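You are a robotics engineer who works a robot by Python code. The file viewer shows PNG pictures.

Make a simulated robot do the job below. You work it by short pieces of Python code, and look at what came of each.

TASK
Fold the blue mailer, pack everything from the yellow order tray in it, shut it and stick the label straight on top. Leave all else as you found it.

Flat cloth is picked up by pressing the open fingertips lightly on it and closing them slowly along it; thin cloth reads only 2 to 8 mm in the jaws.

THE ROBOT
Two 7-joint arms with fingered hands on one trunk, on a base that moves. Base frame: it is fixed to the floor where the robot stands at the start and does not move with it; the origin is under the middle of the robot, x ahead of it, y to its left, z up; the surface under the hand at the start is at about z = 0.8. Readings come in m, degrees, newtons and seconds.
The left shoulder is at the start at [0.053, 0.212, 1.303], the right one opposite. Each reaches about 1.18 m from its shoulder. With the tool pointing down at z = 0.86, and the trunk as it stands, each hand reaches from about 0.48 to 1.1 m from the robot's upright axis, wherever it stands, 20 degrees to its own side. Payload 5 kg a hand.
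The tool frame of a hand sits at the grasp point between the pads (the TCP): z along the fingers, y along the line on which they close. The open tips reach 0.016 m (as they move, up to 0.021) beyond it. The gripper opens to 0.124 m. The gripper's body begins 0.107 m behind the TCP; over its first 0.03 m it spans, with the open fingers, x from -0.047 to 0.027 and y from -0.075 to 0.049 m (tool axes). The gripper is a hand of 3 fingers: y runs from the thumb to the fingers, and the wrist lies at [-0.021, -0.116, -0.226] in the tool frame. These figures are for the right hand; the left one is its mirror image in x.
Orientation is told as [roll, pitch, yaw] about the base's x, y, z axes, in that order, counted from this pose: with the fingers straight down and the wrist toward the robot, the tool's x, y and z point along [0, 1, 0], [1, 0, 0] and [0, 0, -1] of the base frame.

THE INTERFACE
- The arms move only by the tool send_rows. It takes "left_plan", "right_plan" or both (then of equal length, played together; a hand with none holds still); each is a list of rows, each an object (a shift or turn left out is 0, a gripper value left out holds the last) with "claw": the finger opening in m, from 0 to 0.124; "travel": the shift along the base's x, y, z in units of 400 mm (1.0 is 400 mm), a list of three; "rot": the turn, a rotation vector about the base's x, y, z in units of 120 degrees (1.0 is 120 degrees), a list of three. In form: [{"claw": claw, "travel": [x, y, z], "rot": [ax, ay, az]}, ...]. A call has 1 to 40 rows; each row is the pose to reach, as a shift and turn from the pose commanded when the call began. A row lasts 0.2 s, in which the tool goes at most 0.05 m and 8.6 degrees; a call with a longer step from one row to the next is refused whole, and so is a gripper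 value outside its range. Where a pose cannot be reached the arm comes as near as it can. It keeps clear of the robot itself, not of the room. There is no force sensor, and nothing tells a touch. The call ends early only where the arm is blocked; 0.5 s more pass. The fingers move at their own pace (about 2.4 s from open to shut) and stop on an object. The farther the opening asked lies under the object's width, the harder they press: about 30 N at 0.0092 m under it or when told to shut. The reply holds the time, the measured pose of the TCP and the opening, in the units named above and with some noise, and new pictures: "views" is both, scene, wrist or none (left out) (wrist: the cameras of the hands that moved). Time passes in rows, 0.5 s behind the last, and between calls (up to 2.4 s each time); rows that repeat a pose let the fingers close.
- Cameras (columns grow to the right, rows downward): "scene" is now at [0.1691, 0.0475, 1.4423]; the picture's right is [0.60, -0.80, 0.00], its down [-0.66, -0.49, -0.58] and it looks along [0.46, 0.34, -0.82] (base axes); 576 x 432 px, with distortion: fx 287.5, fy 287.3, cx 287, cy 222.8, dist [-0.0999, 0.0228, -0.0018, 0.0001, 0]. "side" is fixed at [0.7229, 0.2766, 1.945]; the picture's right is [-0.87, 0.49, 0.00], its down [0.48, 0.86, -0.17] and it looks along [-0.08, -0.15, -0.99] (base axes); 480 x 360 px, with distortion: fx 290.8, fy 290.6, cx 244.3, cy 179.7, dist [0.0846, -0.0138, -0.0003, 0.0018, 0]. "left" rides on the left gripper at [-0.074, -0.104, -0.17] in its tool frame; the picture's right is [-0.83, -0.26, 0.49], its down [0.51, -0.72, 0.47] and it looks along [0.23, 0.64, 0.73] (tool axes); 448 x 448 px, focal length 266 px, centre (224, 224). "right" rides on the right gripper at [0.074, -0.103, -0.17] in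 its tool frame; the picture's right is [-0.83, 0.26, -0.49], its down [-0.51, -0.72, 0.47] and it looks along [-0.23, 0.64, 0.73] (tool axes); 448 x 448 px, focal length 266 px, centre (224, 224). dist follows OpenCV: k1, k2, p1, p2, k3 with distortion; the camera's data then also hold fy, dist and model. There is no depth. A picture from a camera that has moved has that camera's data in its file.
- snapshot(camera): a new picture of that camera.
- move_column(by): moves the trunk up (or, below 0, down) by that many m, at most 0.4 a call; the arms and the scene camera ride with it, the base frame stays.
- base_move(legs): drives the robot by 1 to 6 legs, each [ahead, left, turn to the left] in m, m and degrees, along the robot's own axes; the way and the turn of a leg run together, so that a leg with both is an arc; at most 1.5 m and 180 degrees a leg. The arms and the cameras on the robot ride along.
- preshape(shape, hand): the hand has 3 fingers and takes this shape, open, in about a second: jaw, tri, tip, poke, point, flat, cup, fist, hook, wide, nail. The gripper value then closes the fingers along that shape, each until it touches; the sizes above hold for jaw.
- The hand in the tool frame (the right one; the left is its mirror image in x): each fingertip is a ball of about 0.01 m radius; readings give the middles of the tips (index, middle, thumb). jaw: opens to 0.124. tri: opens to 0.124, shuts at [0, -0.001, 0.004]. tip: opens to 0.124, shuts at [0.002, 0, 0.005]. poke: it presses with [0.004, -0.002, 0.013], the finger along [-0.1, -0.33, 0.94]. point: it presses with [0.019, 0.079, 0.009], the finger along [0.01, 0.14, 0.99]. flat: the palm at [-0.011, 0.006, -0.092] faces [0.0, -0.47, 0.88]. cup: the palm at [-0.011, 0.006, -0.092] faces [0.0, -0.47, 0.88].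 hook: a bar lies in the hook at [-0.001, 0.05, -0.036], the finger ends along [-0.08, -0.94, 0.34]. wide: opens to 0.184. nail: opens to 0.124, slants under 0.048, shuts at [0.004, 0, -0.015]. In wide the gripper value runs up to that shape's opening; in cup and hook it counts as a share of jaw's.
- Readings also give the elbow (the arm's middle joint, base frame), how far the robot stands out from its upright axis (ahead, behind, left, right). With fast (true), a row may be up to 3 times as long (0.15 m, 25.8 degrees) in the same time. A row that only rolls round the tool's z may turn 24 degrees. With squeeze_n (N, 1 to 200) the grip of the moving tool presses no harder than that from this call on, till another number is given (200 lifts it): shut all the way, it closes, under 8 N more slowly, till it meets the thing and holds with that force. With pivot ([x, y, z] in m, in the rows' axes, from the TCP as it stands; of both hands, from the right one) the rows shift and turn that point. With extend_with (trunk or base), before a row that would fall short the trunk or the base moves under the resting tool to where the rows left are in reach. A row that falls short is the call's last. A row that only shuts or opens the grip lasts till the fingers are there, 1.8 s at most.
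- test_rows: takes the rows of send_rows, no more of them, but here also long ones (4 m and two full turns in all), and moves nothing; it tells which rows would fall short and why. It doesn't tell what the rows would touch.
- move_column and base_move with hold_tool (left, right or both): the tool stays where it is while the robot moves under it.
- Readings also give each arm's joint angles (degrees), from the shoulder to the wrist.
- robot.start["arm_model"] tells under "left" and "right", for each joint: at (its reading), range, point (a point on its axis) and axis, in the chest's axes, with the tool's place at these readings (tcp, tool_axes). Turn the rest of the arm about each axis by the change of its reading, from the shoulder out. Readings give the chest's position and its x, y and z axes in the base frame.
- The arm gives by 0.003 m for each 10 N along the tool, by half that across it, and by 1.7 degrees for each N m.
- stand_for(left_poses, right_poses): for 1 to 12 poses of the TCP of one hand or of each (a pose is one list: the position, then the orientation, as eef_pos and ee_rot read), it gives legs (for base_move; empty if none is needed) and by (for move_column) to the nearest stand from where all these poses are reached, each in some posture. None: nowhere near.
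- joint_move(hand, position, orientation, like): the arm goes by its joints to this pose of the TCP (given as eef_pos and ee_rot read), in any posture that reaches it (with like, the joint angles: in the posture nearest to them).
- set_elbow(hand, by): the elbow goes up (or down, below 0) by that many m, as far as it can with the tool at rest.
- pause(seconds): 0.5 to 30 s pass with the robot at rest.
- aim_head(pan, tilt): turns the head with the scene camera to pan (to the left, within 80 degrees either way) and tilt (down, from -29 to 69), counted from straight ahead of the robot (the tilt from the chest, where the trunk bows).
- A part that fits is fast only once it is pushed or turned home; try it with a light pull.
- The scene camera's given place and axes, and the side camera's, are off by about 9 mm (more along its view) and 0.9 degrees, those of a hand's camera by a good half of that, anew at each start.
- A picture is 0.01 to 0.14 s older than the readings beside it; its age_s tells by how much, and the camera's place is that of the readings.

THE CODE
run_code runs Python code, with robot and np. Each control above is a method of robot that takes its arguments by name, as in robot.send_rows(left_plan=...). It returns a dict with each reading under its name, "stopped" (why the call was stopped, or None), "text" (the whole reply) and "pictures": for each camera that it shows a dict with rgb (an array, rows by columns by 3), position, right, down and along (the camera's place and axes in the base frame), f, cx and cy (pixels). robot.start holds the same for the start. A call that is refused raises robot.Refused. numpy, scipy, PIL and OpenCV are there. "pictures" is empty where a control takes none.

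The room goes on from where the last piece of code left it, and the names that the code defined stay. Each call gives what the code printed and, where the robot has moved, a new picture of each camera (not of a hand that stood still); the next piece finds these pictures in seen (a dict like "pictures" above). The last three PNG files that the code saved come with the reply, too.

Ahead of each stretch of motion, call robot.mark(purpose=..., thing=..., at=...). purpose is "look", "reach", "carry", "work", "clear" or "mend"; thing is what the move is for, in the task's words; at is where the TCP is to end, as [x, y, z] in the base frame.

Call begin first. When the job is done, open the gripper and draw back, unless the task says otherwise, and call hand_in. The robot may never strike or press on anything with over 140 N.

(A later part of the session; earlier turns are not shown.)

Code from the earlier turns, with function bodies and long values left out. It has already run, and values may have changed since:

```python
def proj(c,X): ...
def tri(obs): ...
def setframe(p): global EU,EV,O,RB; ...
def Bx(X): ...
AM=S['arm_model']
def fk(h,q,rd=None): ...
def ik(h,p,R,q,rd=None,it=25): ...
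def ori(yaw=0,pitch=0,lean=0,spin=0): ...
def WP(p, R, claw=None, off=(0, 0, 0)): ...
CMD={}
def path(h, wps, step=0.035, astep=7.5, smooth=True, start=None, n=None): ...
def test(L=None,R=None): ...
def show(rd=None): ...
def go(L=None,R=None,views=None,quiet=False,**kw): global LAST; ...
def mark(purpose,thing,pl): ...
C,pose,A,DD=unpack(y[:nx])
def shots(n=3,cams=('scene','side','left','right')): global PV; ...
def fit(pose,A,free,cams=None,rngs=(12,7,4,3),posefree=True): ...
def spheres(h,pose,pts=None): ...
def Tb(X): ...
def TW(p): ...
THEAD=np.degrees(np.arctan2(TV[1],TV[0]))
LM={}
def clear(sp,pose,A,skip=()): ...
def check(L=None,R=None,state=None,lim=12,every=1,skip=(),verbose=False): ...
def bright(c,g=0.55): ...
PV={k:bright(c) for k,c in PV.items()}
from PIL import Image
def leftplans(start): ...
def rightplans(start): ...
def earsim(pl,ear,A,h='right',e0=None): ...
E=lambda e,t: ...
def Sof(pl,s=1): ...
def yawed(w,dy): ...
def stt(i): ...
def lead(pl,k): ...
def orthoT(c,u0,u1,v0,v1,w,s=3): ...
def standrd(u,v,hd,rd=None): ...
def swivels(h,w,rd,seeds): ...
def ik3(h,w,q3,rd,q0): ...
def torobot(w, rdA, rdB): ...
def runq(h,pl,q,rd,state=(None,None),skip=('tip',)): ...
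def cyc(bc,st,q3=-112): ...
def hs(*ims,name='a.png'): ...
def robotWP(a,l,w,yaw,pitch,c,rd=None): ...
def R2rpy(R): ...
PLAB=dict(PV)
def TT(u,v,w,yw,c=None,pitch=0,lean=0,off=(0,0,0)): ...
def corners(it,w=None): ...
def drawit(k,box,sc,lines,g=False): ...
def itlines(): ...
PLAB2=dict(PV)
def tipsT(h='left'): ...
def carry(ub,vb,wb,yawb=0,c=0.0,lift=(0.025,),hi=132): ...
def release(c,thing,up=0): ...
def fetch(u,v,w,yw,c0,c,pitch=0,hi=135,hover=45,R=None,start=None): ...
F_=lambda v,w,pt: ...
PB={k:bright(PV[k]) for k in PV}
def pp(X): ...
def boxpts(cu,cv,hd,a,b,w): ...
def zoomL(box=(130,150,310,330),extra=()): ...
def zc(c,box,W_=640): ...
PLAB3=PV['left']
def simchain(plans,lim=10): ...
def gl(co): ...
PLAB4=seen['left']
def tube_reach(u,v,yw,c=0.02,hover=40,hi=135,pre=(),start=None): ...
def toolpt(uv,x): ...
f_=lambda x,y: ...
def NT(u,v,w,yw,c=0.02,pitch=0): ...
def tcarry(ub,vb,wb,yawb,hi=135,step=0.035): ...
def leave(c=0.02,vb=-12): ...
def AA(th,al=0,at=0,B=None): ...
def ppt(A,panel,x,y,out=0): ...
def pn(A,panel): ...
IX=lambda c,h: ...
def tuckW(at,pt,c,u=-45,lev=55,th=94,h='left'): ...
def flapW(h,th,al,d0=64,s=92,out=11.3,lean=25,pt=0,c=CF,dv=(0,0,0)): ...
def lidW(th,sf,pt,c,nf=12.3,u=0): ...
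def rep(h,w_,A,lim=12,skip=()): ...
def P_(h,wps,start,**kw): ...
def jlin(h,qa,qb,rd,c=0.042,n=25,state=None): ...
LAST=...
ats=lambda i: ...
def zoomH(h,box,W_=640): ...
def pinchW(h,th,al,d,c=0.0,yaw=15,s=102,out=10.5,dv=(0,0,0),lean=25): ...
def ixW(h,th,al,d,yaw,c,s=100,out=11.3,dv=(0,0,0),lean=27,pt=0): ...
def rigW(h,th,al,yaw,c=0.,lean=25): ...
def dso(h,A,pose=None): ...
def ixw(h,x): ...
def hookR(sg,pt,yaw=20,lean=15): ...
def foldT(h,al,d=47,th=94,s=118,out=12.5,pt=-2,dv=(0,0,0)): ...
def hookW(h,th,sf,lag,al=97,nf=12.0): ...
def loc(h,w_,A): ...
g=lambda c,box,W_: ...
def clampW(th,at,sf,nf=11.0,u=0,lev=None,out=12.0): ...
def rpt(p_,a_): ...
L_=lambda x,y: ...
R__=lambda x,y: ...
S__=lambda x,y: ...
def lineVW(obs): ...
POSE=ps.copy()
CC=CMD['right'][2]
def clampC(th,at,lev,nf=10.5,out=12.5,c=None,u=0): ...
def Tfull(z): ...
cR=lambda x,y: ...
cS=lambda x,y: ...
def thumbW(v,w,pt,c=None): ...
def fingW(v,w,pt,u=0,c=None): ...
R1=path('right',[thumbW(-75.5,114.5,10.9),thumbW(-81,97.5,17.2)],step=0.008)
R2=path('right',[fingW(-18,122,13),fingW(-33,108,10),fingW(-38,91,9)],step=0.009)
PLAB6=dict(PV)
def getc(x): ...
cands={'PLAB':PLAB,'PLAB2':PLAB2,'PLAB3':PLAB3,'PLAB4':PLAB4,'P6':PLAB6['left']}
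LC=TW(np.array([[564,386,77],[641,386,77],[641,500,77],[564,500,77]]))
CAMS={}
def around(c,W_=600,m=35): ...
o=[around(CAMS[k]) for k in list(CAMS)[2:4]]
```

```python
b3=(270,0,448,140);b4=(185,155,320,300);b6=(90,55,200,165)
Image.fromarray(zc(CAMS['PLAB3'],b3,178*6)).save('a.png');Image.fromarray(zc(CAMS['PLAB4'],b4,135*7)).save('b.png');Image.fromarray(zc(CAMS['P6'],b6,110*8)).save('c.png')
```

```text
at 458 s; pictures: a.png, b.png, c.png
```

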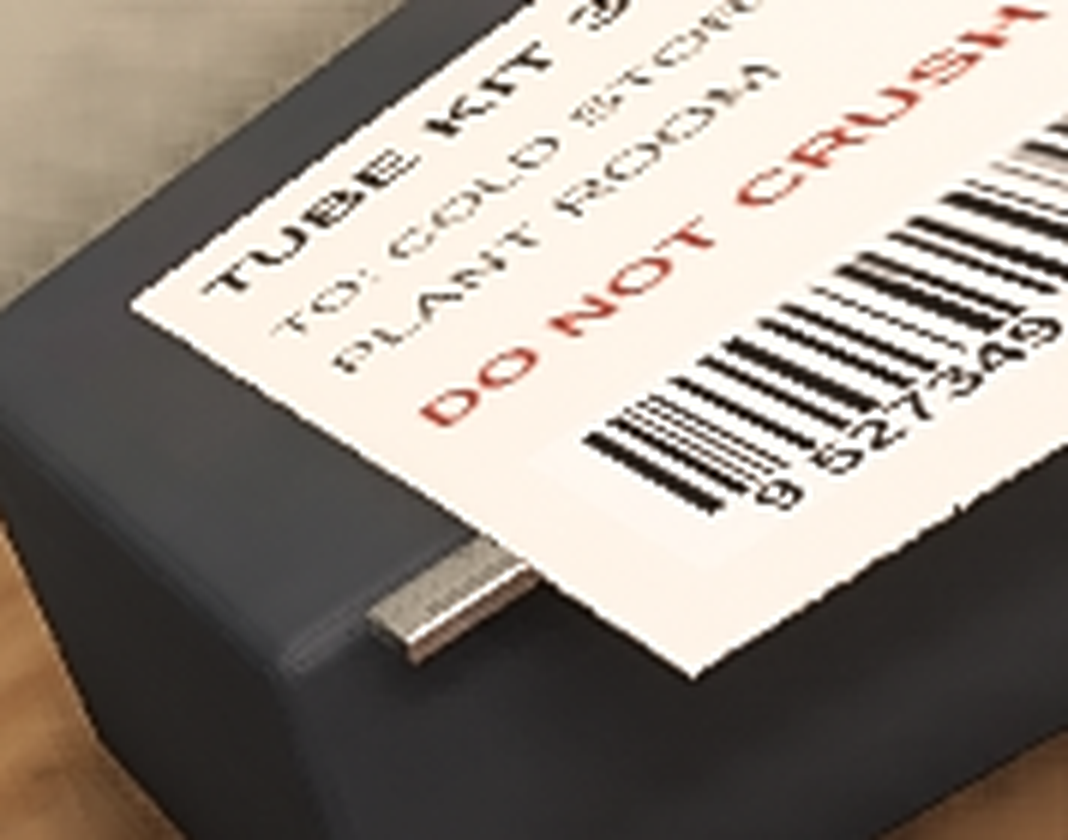

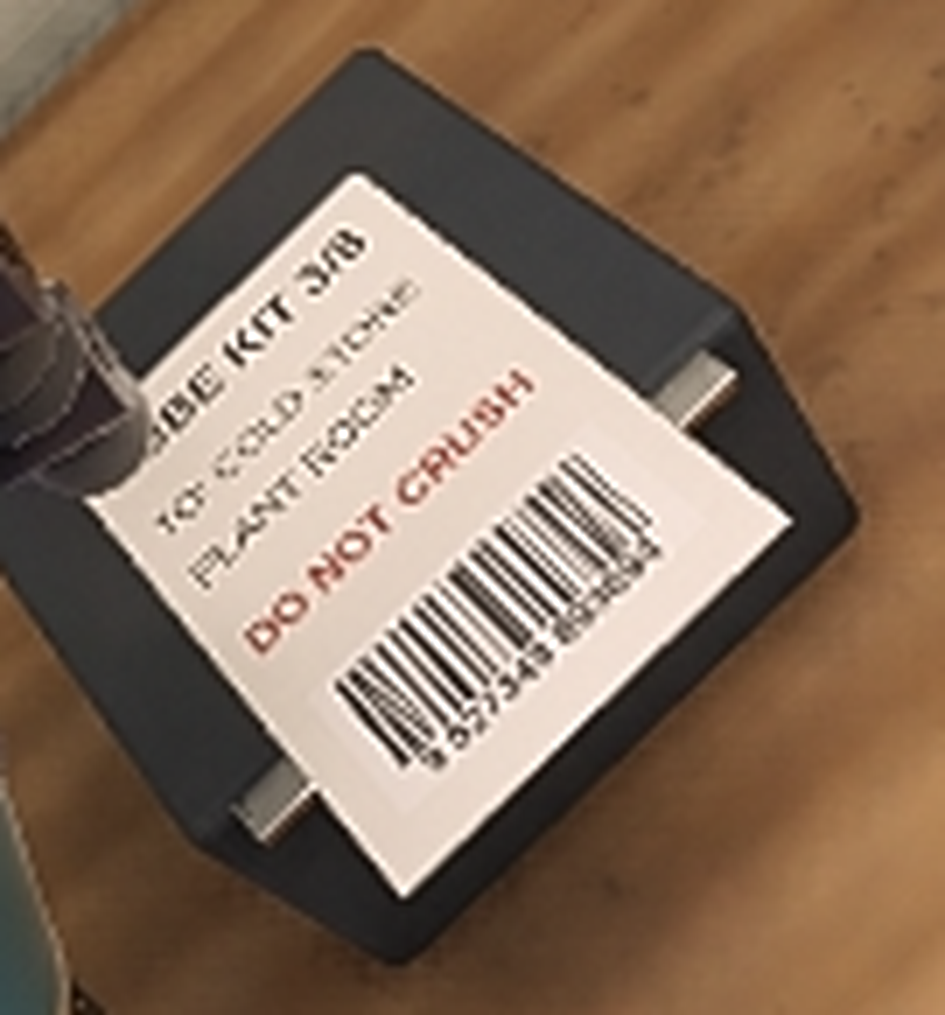

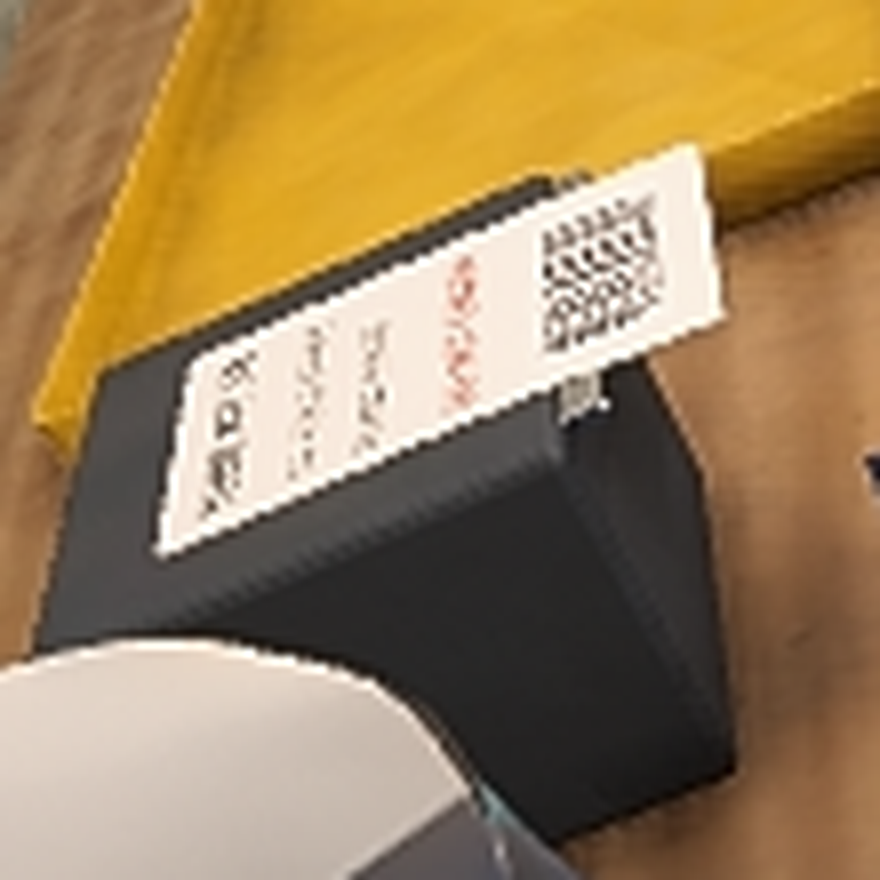

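```python
f3=lambda x,y:np.array([270+x/6-0.5,y/6-0.5]);f4=lambda x,y:np.array([185+x/7-0.5,155+y/7-0.5]);f6=lambda x,y:np.array([90+x/8-0.5,55+y/8-0.5]);f1=lambda x,y:np.array([133+x/3.315-0.5,247+y/3.315-0.5])
C3,C4,C6,C1=CAMS['PLAB3'],CAMS['PLAB4'],CAMS['P6'],CAMS['PLABleft']
pts={'FL':[(C3,f3(694,680)),(C4,f4(403,899)),(C6,f6(726,316)),(C1,f1(488,321))],'FR':[(C4,f4(795,521)),(C6,f6(697,143)),(C1,f1(366,118))],
'BL':[(C3,f3(127,305)),(C6,f6(155,558)),(C1,f1(188,538))],'BR':[(C4,f4(354,170)),(C6,f6(190,360)),(C1,f1(118,310))],
'barL':[(C3,f3(410,648)),(C4,f4(264,838)),(C6,f6(606,404)),(C1,f1(441,407))],'barR':[(C4,f4(738,374)),(C1,f1(301,137))],
'dtopL':[(C3,f3(280,662)),(C4,f4(198,838)),(C6,f6(556,450)),(C1,f1(428,458))],'dbotL':[(C4,f4(394,966)),(C6,f6(738,770)),(C1,f1(514,464))]}
LP={}
for k,o in pts.items():
    X,e=tri(o);LP[k]=Tb(X);print(k,LP[k].round(1),np.round(e,1))
e1=LP['FR']-LP['FL'];e2=(LP['BL']+LP['BR']-LP['FL']-LP['FR'])/2
print(np.linalg.norm(e1),np.linalg.norm(e2),np.degrees(np.arctan2(e1[1],e1[0])),np.degrees(np.arctan2(-e2[0],e2[1])))
```

```text
FL [565.9 386.7  76.6] [4.5 5.8 1.5 1.9]
FR [641.7 387.6  76.9] [4.4 1.6 1.7]
BL [566.  499.9  76. ] [1.3 0.3 0.6]
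BR [641.3 501.4  79. ] [4.  2.  1.9]
barL [554.9 411.3  75.9] [2.9 5.5 1.8 2. ]
barR [651.  410.3  82.3] [3.4 3. ]
dtopL [546.4 421.1  75.5] [2.4 4.6 1.6 1.7]
dbotL [545.1 421.2   5.3] [4.7 2.2 2.3]
75.80884519568147 113.52404645249035 0.6788468387033909 0.0632132309110105
at 458 s; pictures: none, as the robot has not moved
```

```python
ps,A_=fit(POSE,AA(-1.3,90,88,B=89),['B','lid','F'],rngs=(8,5,3));rpt(ps,A_)
POSE=ps.copy();setframe(POSE);AC=AA(-1.3,90,88,B=89);print(Tb(POSE[:3]),POSE[3]-THEAD)
def labW(v,w,pt=64,yaw=0,c=0.035,u=603.8): return TT(u,v,w,yaw,c,pitch=pt,off=(-1.5,0,4))
b=Bx(CMD['right'][0])
for yaw in(0,-12):
  for pt in(60,65):
    Rl=path('right',[WP(b+(4,-4,24),CMD['right'][1],0.06)+(0.02,),WP((120,-60,160),ori(pitch=32,yaw=yaw/2),0.045),labW(315,112,pt-3,yaw),labW(362,78,pt,yaw)],step=0.04)
    Rg=path('right',[labW(401,76.5,pt,yaw)],start=Rl[-1],step=0.012)
    Rc=path('right',[labW(385,125,pt,yaw,0),labW(330,165,pt,yaw,0),WP((60,-42,165),ori(pitch=pt,yaw=yaw),0),WP((20,-42,111),ori(pitch=pt,yaw=yaw),0)],start=Rg[-1])
    q=np.array(LAST['right_joint angles']);print('yaw',yaw,'pitch',pt)
    for nm,pl_ in[('to',Rl),('in',Rg),('carry',Rc)]:
        qs=q.copy();tm={}
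        for p_ in pl_:
            qs,e,pp_=ik('right',p_[0],p_[1],qs)
            for k,v in clear(spheres('right',p_,pp_),POSE,AC).items():
                if v[0]<tm.get(k,(999,))[0]: tm[k]=(round(v[0]),v[1])
        q,m=runq('right',pl_,q,LAST);print('  ',nm,m,q.round(),{k:v for k,v in tm.items() if v[0]<22 and k in('table','SR','F','lid')})
```

```text
[10, 20, 18, 54] rms 0.73 centre [-1.761  4.661  1.5  ] heading 21.0 {'F': 83.3, 'B': 97.9, 'lid': 79.8, 'eFL': 90.0, 'eBL': 90.0, 'eFR': 90.0, 'eBR': 90.0, 'SL': 90.0, 'SR': 90.0, 'rL': 90.0, 'iL': 90.0, 'rR': 90.0, 'iR': 90.0, 'dL': 90.0, 'dR': 90.0, 'tuck': 88.0}
hinge [-1.  80.  81.4] crease [ -2.8 -89.3  88.4] tip [ -2.8 -95.   13.6] front top [ -2.8 -91.1  81.6]
[347.123 283.711   1.5  ] -0.9820913879898328
yaw 0 pitch 60
   to margin 1(j4) |q6|min 60 el_w 346..408 {'card': (31, 'fore0.4'), 'disp': (31, 'mdtip')}  [ 71.  68. -94. 108. -62. -62. 134.] {'lid': (18, 'mdtip')}
   in margin 37(j4) |q6|min 59 el_w 342..349 {'card': (5, 'fore0.4'), 'disp': (12, 'thtip')}  [ 72.  65. -93. 103. -61. -60. 134.] {}
   carry margin 10(j4) |q6|min 58 el_w 255..400 {'card': (10, 'fore0.4'), 'disp': (11, 'thtip')}  [ 66.  51. -96. 127. -58. -86. 104.] {'F': (9, 'thprox'), 'lid': (8, 'thip')}
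yaw 0 pitch 65
   to margin 1(j4) |q6|min 62 el_w 340..404 {'card': (21, 'fore0.4'), 'disp': (33, 'mdtip')}  [ 69.  66. -94. 105. -68. -67. 137.] {'table': (14, 'wrist'), 'lid': (18, 'mdtip')}
   in margin 34(j7) |q6|min 64 el_w 331..337 {'card': (-2, 'fore0.4'), 'disp': (10, 'thtip')}  [ 71.  63. -93. 101. -67. -64. 138.] {'table': (13, 'wrist')}
   carry margin 13(j4) |q6|min 63 el_w 246..390 {'card': (2, 'fore0.4'), 'disp': (10, 'thtip')}  [ 64.  50. -96. 124. -64. -88. 106.] {'F': (5, 'thprox'), 'lid': (6, 'thip')}
yaw -12 pitch 60
   to margin 1(j4) |q6|min 74 el_w 334..389 {'card': (41, 'fore0.4'), 'disp': (29, 'ixtip')}  [ 72.  64. -95. 110. -52. -76. 124.] {'F': (1, 'cam'), 'lid': (11, 'cam'), 'SR': (2, 'cam')}
   in margin 35(j4) |q6|min 72 el_w 328..333 {'card': (24, 'fore0.4'), 'disp': (12, 'thtip')}  [ 74.  61. -94. 105. -50. -73. 125.] {'F': (-15, 'cam'), 'lid': (-8, 'cam'), 'SR': (-20, 'cam')}
   carry margin 11(j4) |q6|min 72 el_w 233..379 {'card': (27, 'fore0.4'), 'disp': (11, 'thtip')}  [  67.   44.  -98.  125.  -54. -102.  100.] {'F': (-7, 'cam'), 'lid': (-7, 'cam'), 'SR': (-18, 'cam')}
yaw -12 pitch 65
   to margin 1(j4) |q6|min 76 el_w 323..384 {'card': (35, 'fore0.4'), 'disp': (31, 'ixtip')}  [ 71.  62. -96. 107. -57. -79. 127.] {'table': (14, 'wrist'), 'F': (1, 'cam'), 'lid': (16, 'cam'), 'SR': (2, 'cam')}
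   in margin 36(j6) |q6|min 76 el_w 317..322 {'card': (21, 'fore0.4'), 'disp': (10, 'thtip')}  [ 72.  60. -95. 102. -56. -76. 127.] {'table': (13, 'wrist'), 'F': (-15, 'cam'), 'lid': (3, 'cam'), 'SR': (-20, 'cam')}
   carry margin 12(j6) |q6|min 75 el_w 224..369 {'card': (23, 'fore0.4'), 'disp': (9, 'thtip')}  [  66.   44.  -98.  122.  -60. -103.  100.] {'F': (-10, 'cam'), 'lid': (-8, 'cam'), 'SR': (-20, 'cam')}
at 458 s; pictures: none, as the robot has not moved
```

```python
from PIL import Image
ims={}
for c in ['scene','side','right']:
    r=robot.snapshot(camera=c); p=r['pictures'][c]; ims[c]=p
    im=Image.fromarray(p['rgb']); im=im.resize((im.width*2,im.height*2),Image.LANCZOS); im.save(f'{c}_now.png')
show()
print(POSE, DD)
print({k:Tb(v).round(0) for k,v in LM.items()})
```

```text
t 457.6 stopped None chest [ -99. -612.  502.]
l tcp [-67.022 101.37   64.3  ] err [ 1.143 -0.422  0.965] 0.1deg grip 0.0468 tips [[-33.2, 96.9, 61.2], [-36.5, 119.5, 55.8], [-100.8, 96.2, 60.7]] el [-481. -164.  379.] q [ 98.  24. -92.  71. 116. -57. -47.]
r tcp [  1.889 -86.911  88.8  ] err [-0.805  0.282 -0.003] 0.6deg grip 0.0669 tips [[-7.9, -42.7, 90.5], [17.1, -44.7, 90.4], [2.5, -130.9, 77.2]] el [ 462. -298.  339.] q [ 83.  52. -91. 136.  14. -85.  89.]
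[ 0.67   0.363  0.802 21.035] {'a': np.float64(133.318195685265), 'b': np.float64(86.37658654526015), 'h': np.float64(80.6940130911223), 'aw': np.float64(129.76132159209374), 'ue': np.float64(211.74204196220174), 'hs': np.float64(80.70956188001576), 'rs': np.float64(6.194947705657521), 'hi': np.float64(79.16757985315284), 'bi0': np.float64(83.26081167377917), 'bi1': np.float64(80.22040982168357), 'al': np.float64(122.04945006123224), 'ld': np.float64(169.4495254610566), 'at': np.float64(116.93639748172143), 'ht': np.float64(75.04243125281873), 'df': np.float64(71.31943837567141), 'e0': np.float64(1.629241064579668), 'e1': np.float64(6.196585854941711), 'd0': np.float64(6.192634098024777), 'd1': np.float64(31.92498931631321), 'd2': np.float64(87.99905512187163), 'su': np.float64(126.60670873579869), 'sv0': np.float64(28.99955711094885), 'sv1': np.float64(64.9992902773234)}
{'cTL': array([750., 175., 264.]), 'cTR': array([1170.,  177.,  264.]), 'cBR': array([1168.,   22.,    7.]), 'cBL': array([750.,  25.,   3.]), 'cfoot': array([749., 216.,   2.]), 'dBL': array([548., 524.,  75.]), 'dBR': array([666., 527.,  64.]), 'lFL': array([564., 386.,  72.]), 'lFR': array([641., 386.,  75.]), 'lBL': array([566., 500.,  79.]), 'lBR': array([642., 500.,  79.]), 'tBL': array([795., 604.,  20.]), 'tFL': array([776., 341.,  15.])}
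at 458 s; pictures: scene_now.png, side_now.png, right_now.png
```

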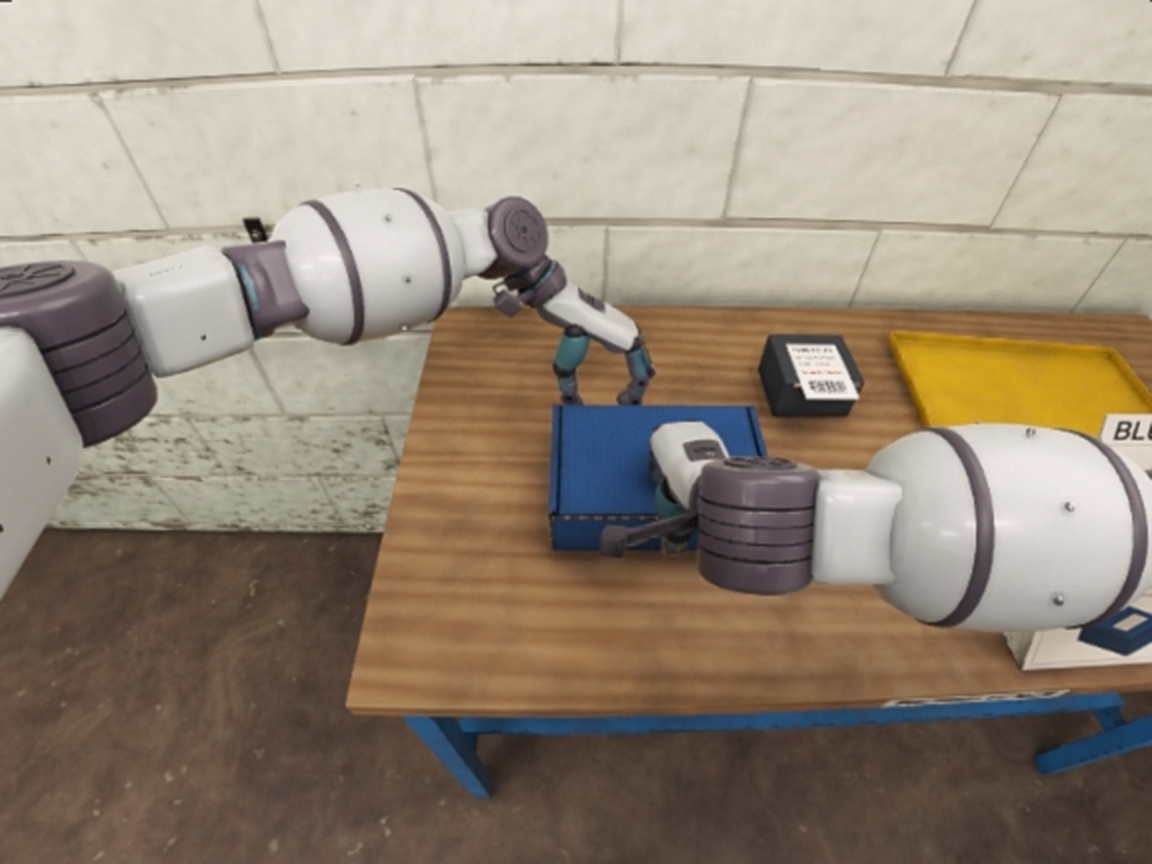

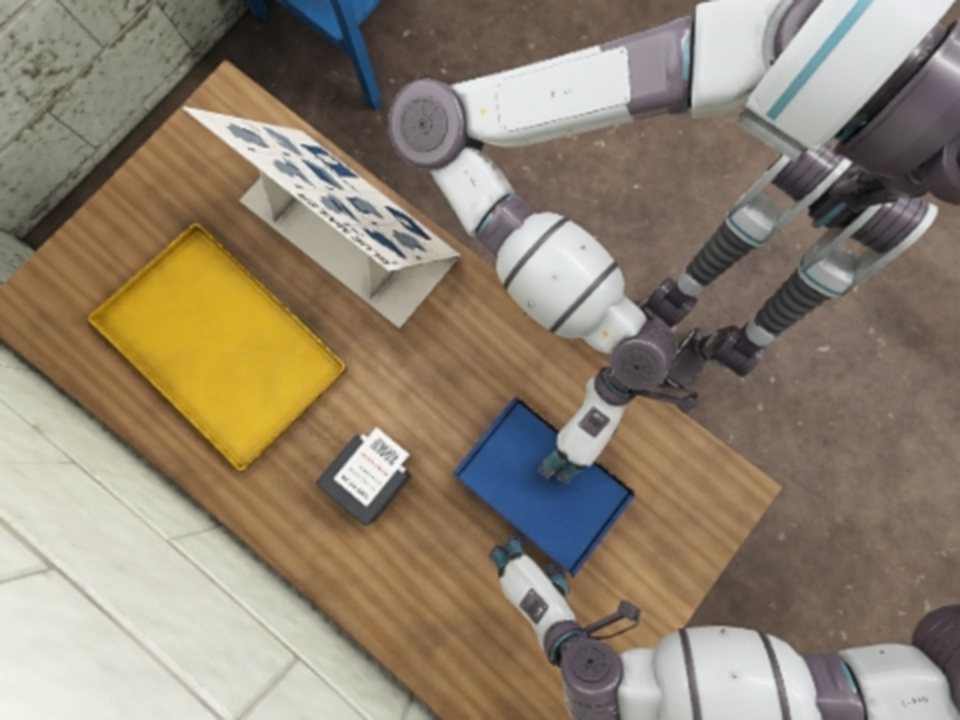

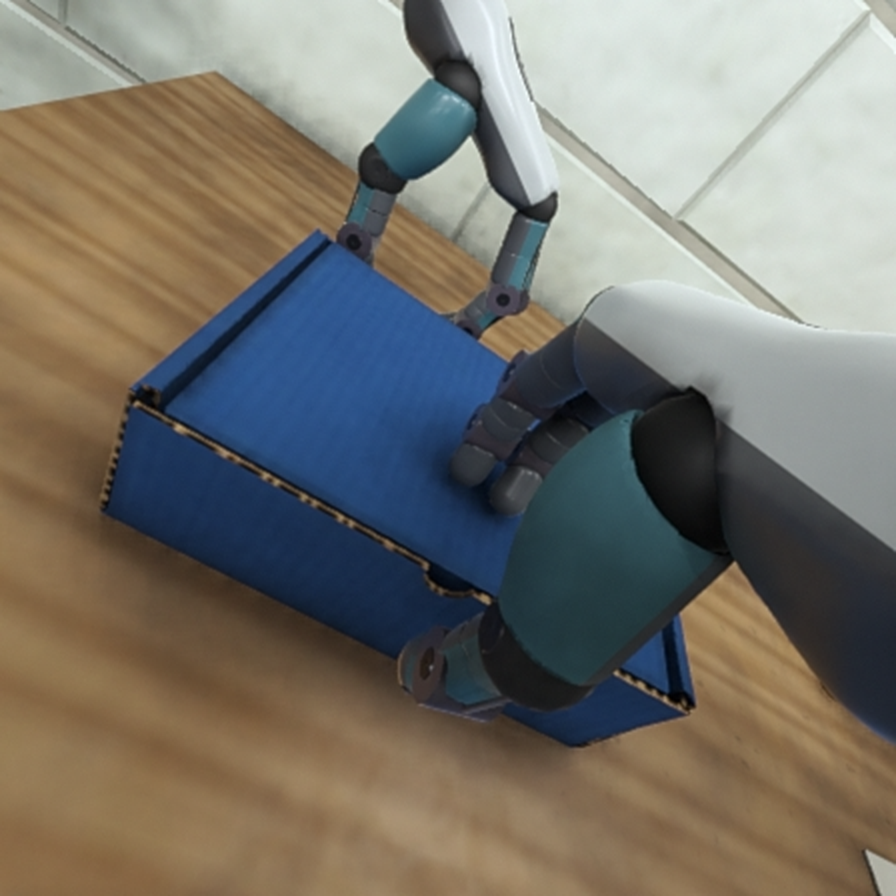

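```python
AC=AA(-1.3,90,88,B=89)
q0=np.array(LAST['right_joint angles']);rg=np.array(AM['right']['range']);print(rg.tolist())
def rowrep(w,q3,qi,rd=None):
    q,e,pts=ik3('right',w,q3,rd or LAST,qi)
    c=clear(spheres('right',w,pts),POSE,AC,skip=())
    m=np.minimum(q-rg[:,0],rg[:,1]-q)
    return q,'e%.3f q%s m%d el%s card %d(%s) table %d(%s) box %d'%(e,q.round().astype(int),m.min(),Tb(pts[3]).round().astype(int),c['card'][0],c['card'][1],c['table'][0],c['table'][1],min(v[0] for k,v in c.items() if k not in('card','table','wall','disp')))
for pt in (55,60):
  for nm,w in (('pre',labW(362,76.5,pt)),('grasp',labW(401,76.5,pt)),('place',WP((20,-42,111),ori(pitch=pt),0.0,(-1.5,0,4)))):
    print(pt,nm);qi=q0.copy()
    for q3 in (-110,-100,-90,-80,-70,-60,-50,-40):
        qi,s=rowrep(w,q3,qi);print('  ',q3,s)
```

```text
[[-66.0, 170.0], [-23.0, 147.0], [-147.0, 147.0], [2.0, 144.0], [-164.0, 164.0], [-115.0, 115.0], [-172.0, 172.0]]
55 pre
   -110 e0.000 q[  86   68 -110  110  -55  -63  134] m34 el[ 881 -124  390] card 35(fore0.4) table 44(thtip) box 42
   -100 e0.000 q[  78   69 -100  110  -56  -60  131] m34 el[ 883 -140  373] card 37(fore0.4) table 44(thtip) box 42
   -90 e0.000 q[ 69  69 -90 110 -57 -57 129] m34 el[ 884 -156  356] card 39(fore0.4) table 44(thtip) box 42
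   -80 e0.000 q[ 61  69 -80 110 -57 -55 127] m34 el[ 883 -172  339] card 40(fore0.2) table 44(thtip) box 42
   -70 e0.000 q[ 53  68 -70 110 -58 -52 125] m34 el[ 881 -188  321] card 41(fore0.2) table 44(thtip) box 42
   -60 e0.000 q[ 45  67 -60 110 -59 -49 123] m34 el[ 877 -204  301] card 42(fore0.2) table 44(thtip) box 42
   -50 e0.000 q[ 37  64 -50 110 -59 -45 120] m34 el[ 869 -222  278] card 43(fore0.2) table 44(thtip) box 42
   -40 e0.000 q[ 30  61 -40 110 -60 -41 116] m34 el[ 858 -243  250] card 46(fore0.2) table 44(thtip) box 42
55 grasp
   -110 e0.000 q[  88   65 -110  105  -53  -60  135] m37 el[ 869 -100  388] card 9(fore0.4) table 44(thtip) box 24
   -100 e0.000 q[  80   66 -100  105  -54  -58  132] m38 el[ 872 -117  368] card 11(fore0.4) table 44(thtip) box 24
   -90 e0.000 q[ 72  66 -90 105 -55 -55 130] m38 el[ 873 -134  349] card 12(fore0.4) table 44(thtip) box 24
   -80 e0.000 q[ 64  66 -80 105 -56 -52 127] m38 el[ 872 -150  330] card 14(fore0.4) table 44(thtip) box 24
   -70 e0.000 q[ 56  65 -70 105 -57 -49 125] m38 el[ 869 -166  309] card 15(fore0.4) table 44(thtip) box 24
   -60 e0.000 q[ 48  64 -60 105 -58 -46 122] m38 el[ 864 -183  287] card 17(fore0.4) table 44(thtip) box 24
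   -50 e0.000 q[ 41  61 -50 105 -58 -42 118] m38 el[ 855 -201  261] card 19(fore0.4) table 44(thtip) box 24
   -40 e0.000 q[ 34  58 -40 105 -59 -37 114] m38 el[ 842 -221  231] card 23(fore0.4) table 44(thtip) box 24
55 place
   -110 e0.000 q[  80   50 -110  129  -48  -92  108] m14 el[795 -32 307] card 136(fore0.7) table 92(wrist) box 12
   -100 e0.000 q[  71   52 -100  129  -50  -88  104] m14 el[803 -65 277] card 142(fore0.7) table 92(wrist) box 12
   -90 e0.000 q[ 62  52 -90 129 -52 -83 100] m14 el[805 -98 249] card 149(fore0.7) table 92(wrist) box 12
   -80 e0.000 q[ 53  52 -80 129 -54 -79  96] m14 el[ 803 -131  221] card 156(fore0.5) table 92(wrist) box 12
   -70 e0.000 q[ 45  50 -70 129 -55 -74  93] m14 el[ 795 -166  193] card 165(fore0.5) table 92(wrist) box 12
   -60 e0.000 q[ 36  48 -60 129 -57 -68  89] m14 el[ 782 -204  163] card 176(fore0.5) table 92(wrist) box 12
   -50 e0.000 q[ 28  43 -50 129 -58 -62  84] m14 el[ 759 -246  132] card 192(fore0.5) table 92(wrist) box 12
   -40 e0.000 q[ 20  37 -40 129 -58 -54  79] m14 el[ 722 -293   99] card 213(fore0.5) table 92(wrist) box 12
60 pre
   -110 e0.000 q[  84   67 -110  108  -60  -67  137] m35 el[ 875 -118  379] card 27(fore0.4) table 35(wrist) box 42
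   -100 e0.000 q[  76   68 -100  108  -61  -64  135] m36 el[ 878 -136  362] card 29(fore0.4) table 35(wrist) box 42
   -90 e0.000 q[ 68  68 -90 108 -63 -61 133] m36 el[ 879 -153  345] card 31(fore0.4) table 35(wrist) box 42
   -80 e0.000 q[ 59  68 -80 108 -64 -58 131] m36 el[ 878 -170  327] card 33(fore0.4) table 35(wrist) box 42
   -70 e0.000 q[ 51  67 -70 108 -65 -55 130] m36 el[ 876 -187  309] card 35(fore0.4) table 35(wrist) box 42
   -60 e0.000 q[ 44  65 -60 108 -67 -52 128] m36 el[ 871 -205  288] card 37(fore0.4) table 35(wrist) box 42
   -50 e0.000 q[ 36  63 -50 108 -68 -48 126] m36 el[ 863 -224  265] card 40(fore0.4) table 35(wrist) box 42
   -40 e0.000 q[ 29  60 -40 108 -70 -43 123] m36 el[ 850 -246  237] card 43(fore0.2) table 35(wrist) box 42
60 grasp
   -110 e0.000 q[  86   64 -110  103  -58  -65  138] m33 el[864 -95 376] card 2(fore0.4) table 35(wrist) box 23
   -100 e0.000 q[  78   65 -100  103  -60  -62  136] m36 el[ 867 -114  357] card 4(fore0.4) table 35(wrist) box 23
   -90 e0.000 q[ 70  65 -90 103 -62 -59 134] m38 el[ 868 -131  338] card 5(fore0.4) table 35(wrist) box 23
   -80 e0.000 q[ 62  65 -80 103 -63 -56 132] m40 el[ 867 -148  318] card 7(fore0.4) table 35(wrist) box 23
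   -70 e0.000 q[ 55  64 -70 103 -65 -52 130] m41 el[ 864 -166  297] card 9(fore0.4) table 35(wrist) box 23
   -60 e0.000 q[ 47  62 -60 103 -66 -49 128] m41 el[ 858 -184  275] card 11(fore0.4) table 35(wrist) box 23
   -50 e0.000 q[ 40  60 -50 103 -68 -44 125] m41 el[ 849 -203  249] card 14(fore0.4) table 35(wrist) box 23
   -40 e0.000 q[ 33  56 -40 103 -69 -39 122] m41 el[ 834 -223  220] card 18(fore0.4) table 35(wrist) box 23
60 place
   -110 e0.000 q[  78   50 -110  127  -54  -94  109] m16 el[791 -35 294] card 133(fore0.7) table 70(wrist) box 10
   -100 e0.000 q[  69   51 -100  127  -57  -89  105] m16 el[799 -70 266] card 140(fore0.7) table 70(wrist) box 10
   -90 e0.000 q[ 60  51 -90 127 -59 -84 102] m16 el[ 801 -104  238] card 148(fore0.7) table 70(wrist) box 10
   -80 e0.000 q[ 52  51 -80 127 -61 -79  99] m16 el[ 799 -138  212] card 155(fore0.5) table 70(wrist) box 10
   -70 e0.000 q[ 43  50 -70 127 -63 -73  96] m16 el[ 791 -174  185] card 164(fore0.5) table 70(wrist) box 10
   -60 e0.000 q[ 34  47 -60 127 -65 -67  93] m16 el[ 777 -213  157] card 176(fore0.5) table 70(wrist) box 10
   -50 e0.000 q[ 26  43 -50 127 -66 -60  90] m16 el[ 754 -256  127] card 192(fore0.5) table 70(wrist) box 10
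   -40 e0.000 q[ 18  37 -40 127 -68 -52  85] m16 el[ 717 -303   96] card 214(fore0.5) table 70(wrist) box 10
at 458 s; pictures: none, as the robot has not moved
```

```python
for pt in (60,):
  for nm,w in (('pre',labW(362,76.5,pt)),('grasp',labW(401,76.5,pt)),('place',WP((20,-42,111),ori(pitch=pt),0.0,(-1.5,0,4)))):
    print(pt,nm);qi=np.array([33,56,-40,103,-69,-39,122.])
    for q3 in (-40,-30,-20,-10,0,10):
        qi,s=rowrep(w,q3,qi);print('  ',q3,s)
for st in ((139,-365,0),(239,-465,0),(160,-430,0),(100,-400,0),(239,-365,-12),(139,-365,-12)):
    rd=standrd(*st);print(st)
    for nm,w in (('grasp',labW(401,76.5,60)),('place',WP((20,-42,111),ori(pitch=60),0.0,(-1.5,0,4)))):
        for q3 in (-90,-50):
            qi,s=rowrep(w,q3,np.array([60,60,-80,103,-65,-55,130.]),rd);print('  ',nm,q3,s)
```

```text
60 pre
   -40 e0.000 q[ 29  60 -40 108 -70 -43 123] m36 el[ 850 -246  237] card 43(fore0.2) table 35(wrist) box 42
   -30 e0.000 q[ 23  55 -30 108 -72 -37 120] m36 el[ 830 -270  204] card 47(fore0.2) table 35(wrist) box 42
   -20 e0.000 q[ 18  48 -20 108 -73 -29 115] m36 el[ 797 -296  163] card 52(fore0.2) table 35(wrist) box 42
   -10 e0.000 q[ 15  39 -10 108 -74 -20 108] m36 el[ 745 -320  116] card 61(fore0.2) table 35(wrist) box 42
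   0 e0.000 q[ 13  27   0 108 -63  -8  90] m36 el[ 670 -335   69] card 72(wrist) table 26(fore0.4) box 42
   10 e0.000 q[ 14  21   5 108 -17  -3  39] m36 el[ 627 -336   49] card 72(wrist) table 20(fore0.4) box 42
60 grasp
   -40 e0.000 q[ 33  56 -40 103 -69 -39 122] m41 el[ 834 -223  220] card 18(fore0.4) table 35(wrist) box 23
   -30 e0.000 q[ 27  51 -30 103 -71 -33 119] m41 el[ 812 -246  185] card 23(fore0.4) table 35(wrist) box 23
   -20 e0.000 q[ 23  45 -20 103 -73 -26 114] m41 el[ 777 -268  145] card 31(fore0.4) table 35(wrist) box 23
   -10 e0.000 q[ 20  36 -10 103 -72 -16 105] m41 el[ 724 -287  101] card 44(fore0.4) table 23(fore0.4) box 23
   0 e0.000 q[ 19  25   0 103 -52  -6  76] m41 el[ 652 -297   59] card 63(fore0.4) table 8(fore0.4) box 23
   10 e0.000 q[ 19  19   5 103  20  -4   0] m41 el[ 611 -296   43] card 74(fore0.4) table 2(fore0.4) box 23
60 place
   -40 e0.000 q[ 18  37 -40 127 -68 -52  85] m16 el[ 717 -303   96] card 214(fore0.5) table 70(wrist) box 10
   -30 e0.000 q[ 11  28 -30 127 -68 -41  79] m16 el[ 660 -355   65] card 246(fore0.5) table 70(wrist) box 10
   -20 e0.000 q[  5  16 -20 127 -66 -28  70] m16 el[ 572 -407   41] card 288(fore0.4) table 70(wrist) box 10
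   -10 e0.000 q[  1   2 -11 127 -53 -15  49] m16 el[ 464 -441   34] card 323(wrist) table 70(wrist) box 10
   0 e0.000 q[  0  -5  -6 127 -26  -9  18] m16 el[ 402 -450   38] card 323(wrist) table 70(wrist) box 10
   10 e0.000 q[  0 -18   1 127  46 -12 -61] m4 el[ 300 -446   60] card 323(wrist) table 70(wrist) box 10
(139, -365, 0)
   grasp -90 e0.000 q[ 70  70 -90  97 -69 -54 146] m25 el[ 788 -163  364] card 33(fore0.4) table 35(wrist) box 23
   grasp -50 e0.000 q[ 40  66 -50  97 -76 -41 141] m30 el[ 776 -220  292] card 40(fore0.4) table 35(wrist) box 23
   place -90 e0.000 q[ 60  64 -90 128 -61 -78 112] m16 el[ 763 -157  302] card 190(fore0.5) table 70(wrist) box 10
   place -50 e0.000 q[ 30  59 -54 128 -65 -63 104] m16 el[ 743 -252  225] card 213(fore0.5) table 70(wrist) box 10
(239, -465, 0)
   grasp -90 e0.000 q[ 76  57 -90  89 -60 -52 137] m34 el[ 830 -173  322] card 21(fore0.4) table 35(wrist) box 23
   grasp -50 e0.000 q[ 49  51 -50  89 -69 -36 126] m46 el[ 804 -240  217] card 28(fore0.4) table 35(wrist) box 23
   place -90 e0.000 q[ 69  48 -90 117 -52 -78 106] m26 el[ 781 -156  256] card 175(fore0.5) table 70(wrist) box 10
   place -50 e0.000 q[ 37  39 -50 117 -60 -56  90] m26 el[ 731 -288  124] card 210(fore0.5) table 70(wrist) box 10
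(160, -430, 0)
   grasp -90 e0.000 q[ 74  64 -90  90 -66 -50 145] m26 el[ 784 -182  344] card 36(fore0.4) table 35(wrist) box 23
   grasp -50 e0.000 q[ 46  59 -50  90 -75 -36 138] m33 el[ 766 -242  256] card 42(fore0.4) table 35(wrist) box 23
   place -90 e0.000 q[ 66  58 -90 121 -56 -75 112] m22 el[ 759 -178  292] card 196(fore0.5) table 70(wrist) box 10
   place -50 e0.000 q[ 35  52 -52 121 -61 -58 100] m22 el[ 730 -282  190] card 220(fore0.5) table 70(wrist) box 10
(100, -400, 0)
   grasp -90 e0.000 q[ 72  69 -90  89 -72 -50 153] m19 el[ 744 -185  362] card 49(fore0.4) table 35(wrist) box 23
   grasp -50 e0.000 q[ 43  64 -50  89 -81 -37 148] m23 el[ 731 -238  287] card 54(fore0.4) table 35(wrist) box 23
   place -90 e0.000 q[ 64  66 -90 124 -59 -73 117] m20 el[ 735 -194  325] card 215(fore0.5) table 70(wrist) box 10
   place -50 e0.000 q[ 30  61 -50 124 -63 -58 109] m20 el[ 714 -285  241] card 236(fore0.5) table 70(wrist) box 10
(239, -365, -12)
   grasp -90 e0.000 q[ 74  51 -90  97 -63 -51 131] m41 el[ 855 -174  294] card 12(fore0.4) table 35(wrist) box 23
   grasp -50 e0.000 q[ 46  44 -50  97 -70 -31 118] m46 el[ 801 -253  175] card 26(fore0.4) table 35(wrist) box 23
   place -90 e0.000 q[ 62  41 -90 123 -58 -74  99] m21 el[ 790 -170  202] card 166(fore0.5) table 70(wrist) box 10
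   place -50 e0.000 q[ 32  33 -55 123 -64 -50  84] m21 el[ 709 -312   88] card 218(fore0.5) table 70(wrist) box 10
(139, -365, -12)
   grasp -90 e0.000 q[ 75  57 -90  92 -71 -46 144] m28 el[ 778 -203  319] card 39(fore0.4) table 35(wrist) box 23
   grasp -50 e0.000 q[ 48  51 -50  92 -82 -28 137] m35 el[ 736 -266  213] card 50(fore0.4) table 35(wrist) box 23
   place -90 e0.000 q[ 64  53 -90 123 -60 -68 108] m20 el[ 753 -219  258] card 205(fore0.5) table 70(wrist) box 10
   place -50 e0.000 q[ 32  45 -51 123 -63 -47  95] m20 el[ 686 -337  145] card 245(fore0.5) table 70(wrist) box 10
at 458 s; pictures: none, as the robot has not moved
```

```python
wl=WP((25,-95,165),ori(pitch=22),0.038)
plR=path('right',[WP((3,-87,110),ori(pitch=10),0.062)+(0.02,),wl])
print(len(plR));check(None,plR,state=(POSE,AC),lim=10,verbose=2)
qa,s=runq('right',plR,q0,LAST,(POSE,AC));print(qa.round(),s)
for (v,w,pt) in ((335,125,57),(345,110,58),(350,95,60)):
    we=labW(v,w,pt)
    qb,s=rowrep(we,-24,np.array([23,45,-20,103,-73,-26,114.]));print(v,w,pt,s)
    print(jlin('right',qa,qb,LAST,c=0.038,state=(POSE,AC)))
    pl2=path('right',[labW(365,76.5,60),labW(401,76.5,60)],start=we,step=0.015)
    print(runq('right',pl2,qb,LAST,(POSE,AC)))
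```

```text
4
0  r q[ 84  52 -90 137  15 -86  89] el[804 -21 344] l:ixtip-B -3 l:thip-lid -1 l:thip-eBL 9 l:thip-iL 10 l:thip-dL 5
1  l:ixtip-B -3 l:thip-lid -1 l:thip-eBL 9 l:thip-iL 10 l:thip-dL 5
2  r q[ 84  54 -91 142   7 -88  91] el[817 -33 352] l:ixtip-B -3 l:thip-lid -1 l:thip-eBL 9 l:thip-iL 10 l:thip-dL 5
3  r IKERR 0.004 q[ 84.  56. -91. 144.   3. -89.  91.] l:ixtip-B -3 l:thip-lid -1 l:thip-eBL 9 l:thip-iL 10 l:thip-dL 5
[ 84.  56. -91. 144.   3. -89.  91.] margin 0(j4) |q6|min 85 el_w 343..356 {'lid': (33, 'mddip')} ERR 0.004
335 125 57 e0.000 q[ 18  59 -24 117 -57 -37 108] m27 el[ 853 -290  235] card 72(wrist) table 92(thtip) box 77
({'card': (73, 'wrist', np.float64(1.0)), 'disp': (83, 'ixtip', np.float64(1.0)), 'F': (59, 'thtip', np.float64(0.04)), 'B': (67, 'thtip', np.float64(0.75)), 'lid': (57, 'thtip', np.float64(0.71)), 'tuck': (64, 'thtip', np.float64(0.08)), 'eFR': (73, 'thmcp', np.float64(0.75)), 'eBR': (57, 'thtip', np.float64(0.75)), 'SR': (52, 'thtip', np.float64(0.75)), 'iR': (54, 'thtip', np.float64(0.75)), 'dR': (57, 'thtip', np.float64(0.71))}, np.float64(0.088), np.float64(0.0), [[370, 192, 163], [372, 266, 180], [423, 318, 185], [505, 340, 168], [602, 332, 127]])
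(array([ 25.466,  48.99 , -26.247, 102.973, -71.779, -30.637, 116.892]), "margin 29(j4) |q6|min 30 el_w 170..219 {'card': (26, 'fore0.4'), 'disp': (12, 'thtip'), 'lid': (35, 'cam'), 'tuck': (40, 'cam'), 'dR': (37, 'cam')} ")
345 110 58 e0.000 q[ 19  56 -24 114 -62 -36 111] m30 el[ 840 -289  216] card 63(fore0.2) table 76(thtip) box 62
({'table': (76, 'thtip', np.float64(1.0)), 'card': (63, 'fore0.2', np.float64(1.0)), 'disp': (65, 'ixtip', np.float64(1.0)), 'F': (57, 'cam', np.float64(0.96)), 'B': (56, 'thtip', np.float64(0.75)), 'lid': (52, 'thtip', np.float64(0.75)), 'tuck': (65, 'thtip', np.float64(0.08)), 'eFR': (58, 'cam', np.float64(0.96)), 'eBR': (52, 'thtip', np.float64(0.75)), 'SR': (48, 'thtip', np.float64(0.79)), 'iR': (50, 'thtip', np.float64(0.75)), 'dR': (52, 'thtip', np.float64(0.75))}, np.float64(0.101), np.float64(0.0), [[370, 192, 163], [367, 273, 183], [416, 329, 188], [499, 353, 166], [602, 342, 112]])
(array([ 25.325,  48.8  , -25.956, 102.973, -71.824, -30.421, 116.752]), "margin 32(j4) |q6|min 30 el_w 169..201 {'card': (26, 'fore0.4'), 'disp': (12, 'thtip'), 'lid': (35, 'cam'), 'tuck': (40, 'cam'), 'dR': (37, 'cam')} ")
350 95 60 e0.000 q[ 19  54 -24 111 -69 -35 116] m33 el[ 827 -290  198] card 56(fore0.2) table 53(wrist) box 52
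({'table': (54, 'wrist', np.float64(1.0)), 'card': (57, 'fore0.2', np.float64(1.0)), 'disp': (52, 'ixtip', np.float64(1.0)), 'F': (40, 'cam', np.float64(0.92)), 'B': (48, 'thtip', np.float64(0.79)), 'lid': (50, 'cam', np.float64(0.92)), 'tuck': (51, 'cam', np.float64(0.92)), 'eFR': (42, 'cam', np.float64(0.92)), 'eBR': (47, 'thtip', np.float64(0.79)), 'SR': (41, 'cam', np.float64(0.92)), 'iR': (45, 'cam', np.float64(0.92)), 'dR': (50, 'thtip', np.float64(0.79))}, np.float64(0.114), np.float64(0.0), [[370, 192, 163], [364, 280, 187], [412, 339, 194], [496, 362, 166], [602, 347, 97]])
(array([ 25.504,  49.04 , -26.324, 102.973, -71.767, -30.694, 116.929]), "margin 35(j4) |q6|min 30 el_w 171..186 {'card': (26, 'fore0.4'), 'disp': (12, 'thtip'), 'lid': (35, 'cam'), 'tuck': (40, 'cam'), 'dR': (37, 'cam')} ")
at 458 s; pictures: none, as the robot has not moved
```

```python
wl=WP((18,-62,148),ori(pitch=12),0.038)
plR=path('right',[WP((3,-85,108),ori(pitch=9),0.060)+(0.02,),wl])
print(len(plR));check(None,plR,state=(POSE,AC),lim=-4,verbose=1)
test(None,plR)
qa,s=runq('right',plR,q0,LAST,(POSE,AC));print(qa.round(),s)
we=labW(345,108,58,c=0.038)
qb,s=rowrep(we,-24,np.array([23,45,-20,103,-73,-26,114.]));print(s)
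print(jlin('right',qa,qb,LAST,c=0.038,state=(POSE,AC)))
# distance to the left hand along the joint path
ql=np.array(LAST['left_joint angles']);spl=spheres('left',CMD['left'],fk('left',ql)[2])
dm=[]
for f in np.linspace(0,1,15):
    P_,R_,pts,_=fk('right',qa+(qb-qa)*f,LAST);sp=spheres('right',(P_,R_,0.038),pts)
    dm.append(int(1000*(np.linalg.norm(spl[1][:,None]-sp[1][None],axis=2)-spl[2][:,None]-sp[2][None]).min()))
print(dm)
```

```text
4
0  r q[ 84  52 -90 137  16 -85  89] el[804 -20 345]
1  r q[ 85  52 -89 137  17 -86  89] el[806 -19 351]
2  r q[ 86  53 -88 138  18 -86  88] el[811 -21 359]
3  r q[ 88  54 -88 137  19 -85  87] el[817 -25 369]
every row is in reach
right fingertips at the last pose, as now bent (base frame): [[0.656, 0.348, 0.953], [0.663, 0.324, 0.952], [0.578, 0.309, 0.935]]
[ 88.  54. -88. 137.  19. -85.  87.] margin 6(j4) |q6|min 84 el_w 344..368 {'lid': (31, 'mddip')} 
e0.000 q[ 19  56 -24 114 -62 -35 111] m30 el[ 839 -289  214] card 62(fore0.2) table 73(thtip) box 61
({'table': (74, 'thtip', np.float64(1.0)), 'card': (63, 'fore0.2', np.float64(1.0)), 'disp': (64, 'ixtip', np.float64(1.0)), 'F': (46, 'thtip', np.float64(0.0)), 'B': (47, 'thtip', np.float64(0.75)), 'lid': (47, 'thtip', np.float64(0.71)), 'tuck': (50, 'thtip', np.float64(0.0)), 'eFR': (56, 'cam', np.float64(0.96)), 'eBR': (47, 'thtip', np.float64(0.75)), 'SR': (43, 'thtip', np.float64(0.75)), 'iR': (46, 'thtip', np.float64(0.75)), 'dR': (47, 'thtip', np.float64(0.71))}, np.float64(0.101), np.float64(0.0), [[364, 221, 148], [367, 303, 167], [423, 354, 175], [507, 366, 158], [602, 342, 110]])
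[119, 97, 79, 66, 59, 62, 73, 87, 99, 117, 138, 163, 190, 214, 238]
at 458 s; pictures: scene, side
```

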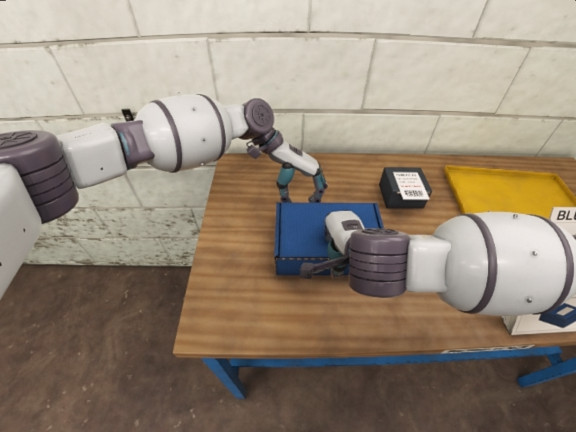

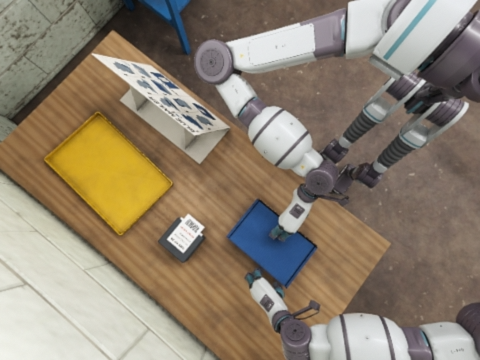

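```python
mark('clear','blue mailer lid',plR)
go(None,plR)
shots(3)
PB={k:bright(PV[k]) for k in PV}
p_,a_=fit(POSE,AC,['lid'],cams=['scene','side','right'])
rpt(p_,a_);print(Tb(p_[:3]),p_[3]-THEAD,'theta',180-a_['B']-a_['lid'])
hs(zc(PB['right'],(0,60,448,400),800),zc(PB['left'],(0,60,448,400),800))
```

```text
t 458.9 stopped None chest [ -98. -612.  500.]
l tcp [-68.343 101.557  62.8  ] err [-0.178 -0.236 -0.535] 0.1deg grip 0.0468 tips [[-34.5, 97.1, 59.7], [-37.8, 119.7, 54.3], [-102.1, 96.4, 59.2]] el [-482. -162.  379.] q [ 98.  24. -92.  71. 116. -57. -47.]
r tcp [ 17.174 -63.325 148.   ] err [-0.826 -1.325  0.   ] 0.2deg grip 0.0405 tips [[8.4, -34.4, 149.1], [32.3, -34.3, 149.9], [17.7, -93.0, 138.1]] el [ 477. -300.  366.] q [ 88.  54. -87. 138.  19. -85.  87.]
[20, 3, 44] rms 0.58 centre [ 0.222 -8.788  1.5  ] heading 21.0 {'F': 88.5, 'B': 89.0, 'lid': 94.2, 'eFL': 90.0, 'eBL': 90.0, 'eFR': 90.0, 'eBR': 90.0, 'SL': 90.0, 'SR': 90.0, 'rL': 90.0, 'iL': 90.0, 'rR': 90.0, 'iR': 90.0, 'dL': 90.0, 'dR': 90.0, 'tuck': 88.0}
hinge [ 0.3 79.  82.2] crease [  0.1 -90.2  72.6] tip [  0.1 -88.6  -2.4] front top [  0.1 -97.3  82.2]
[347.194 274.92    1.5  ] -1.0610912275329945 theta -3.244569751005571
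at 459 s; pictures: scene, right, side, a.png
```

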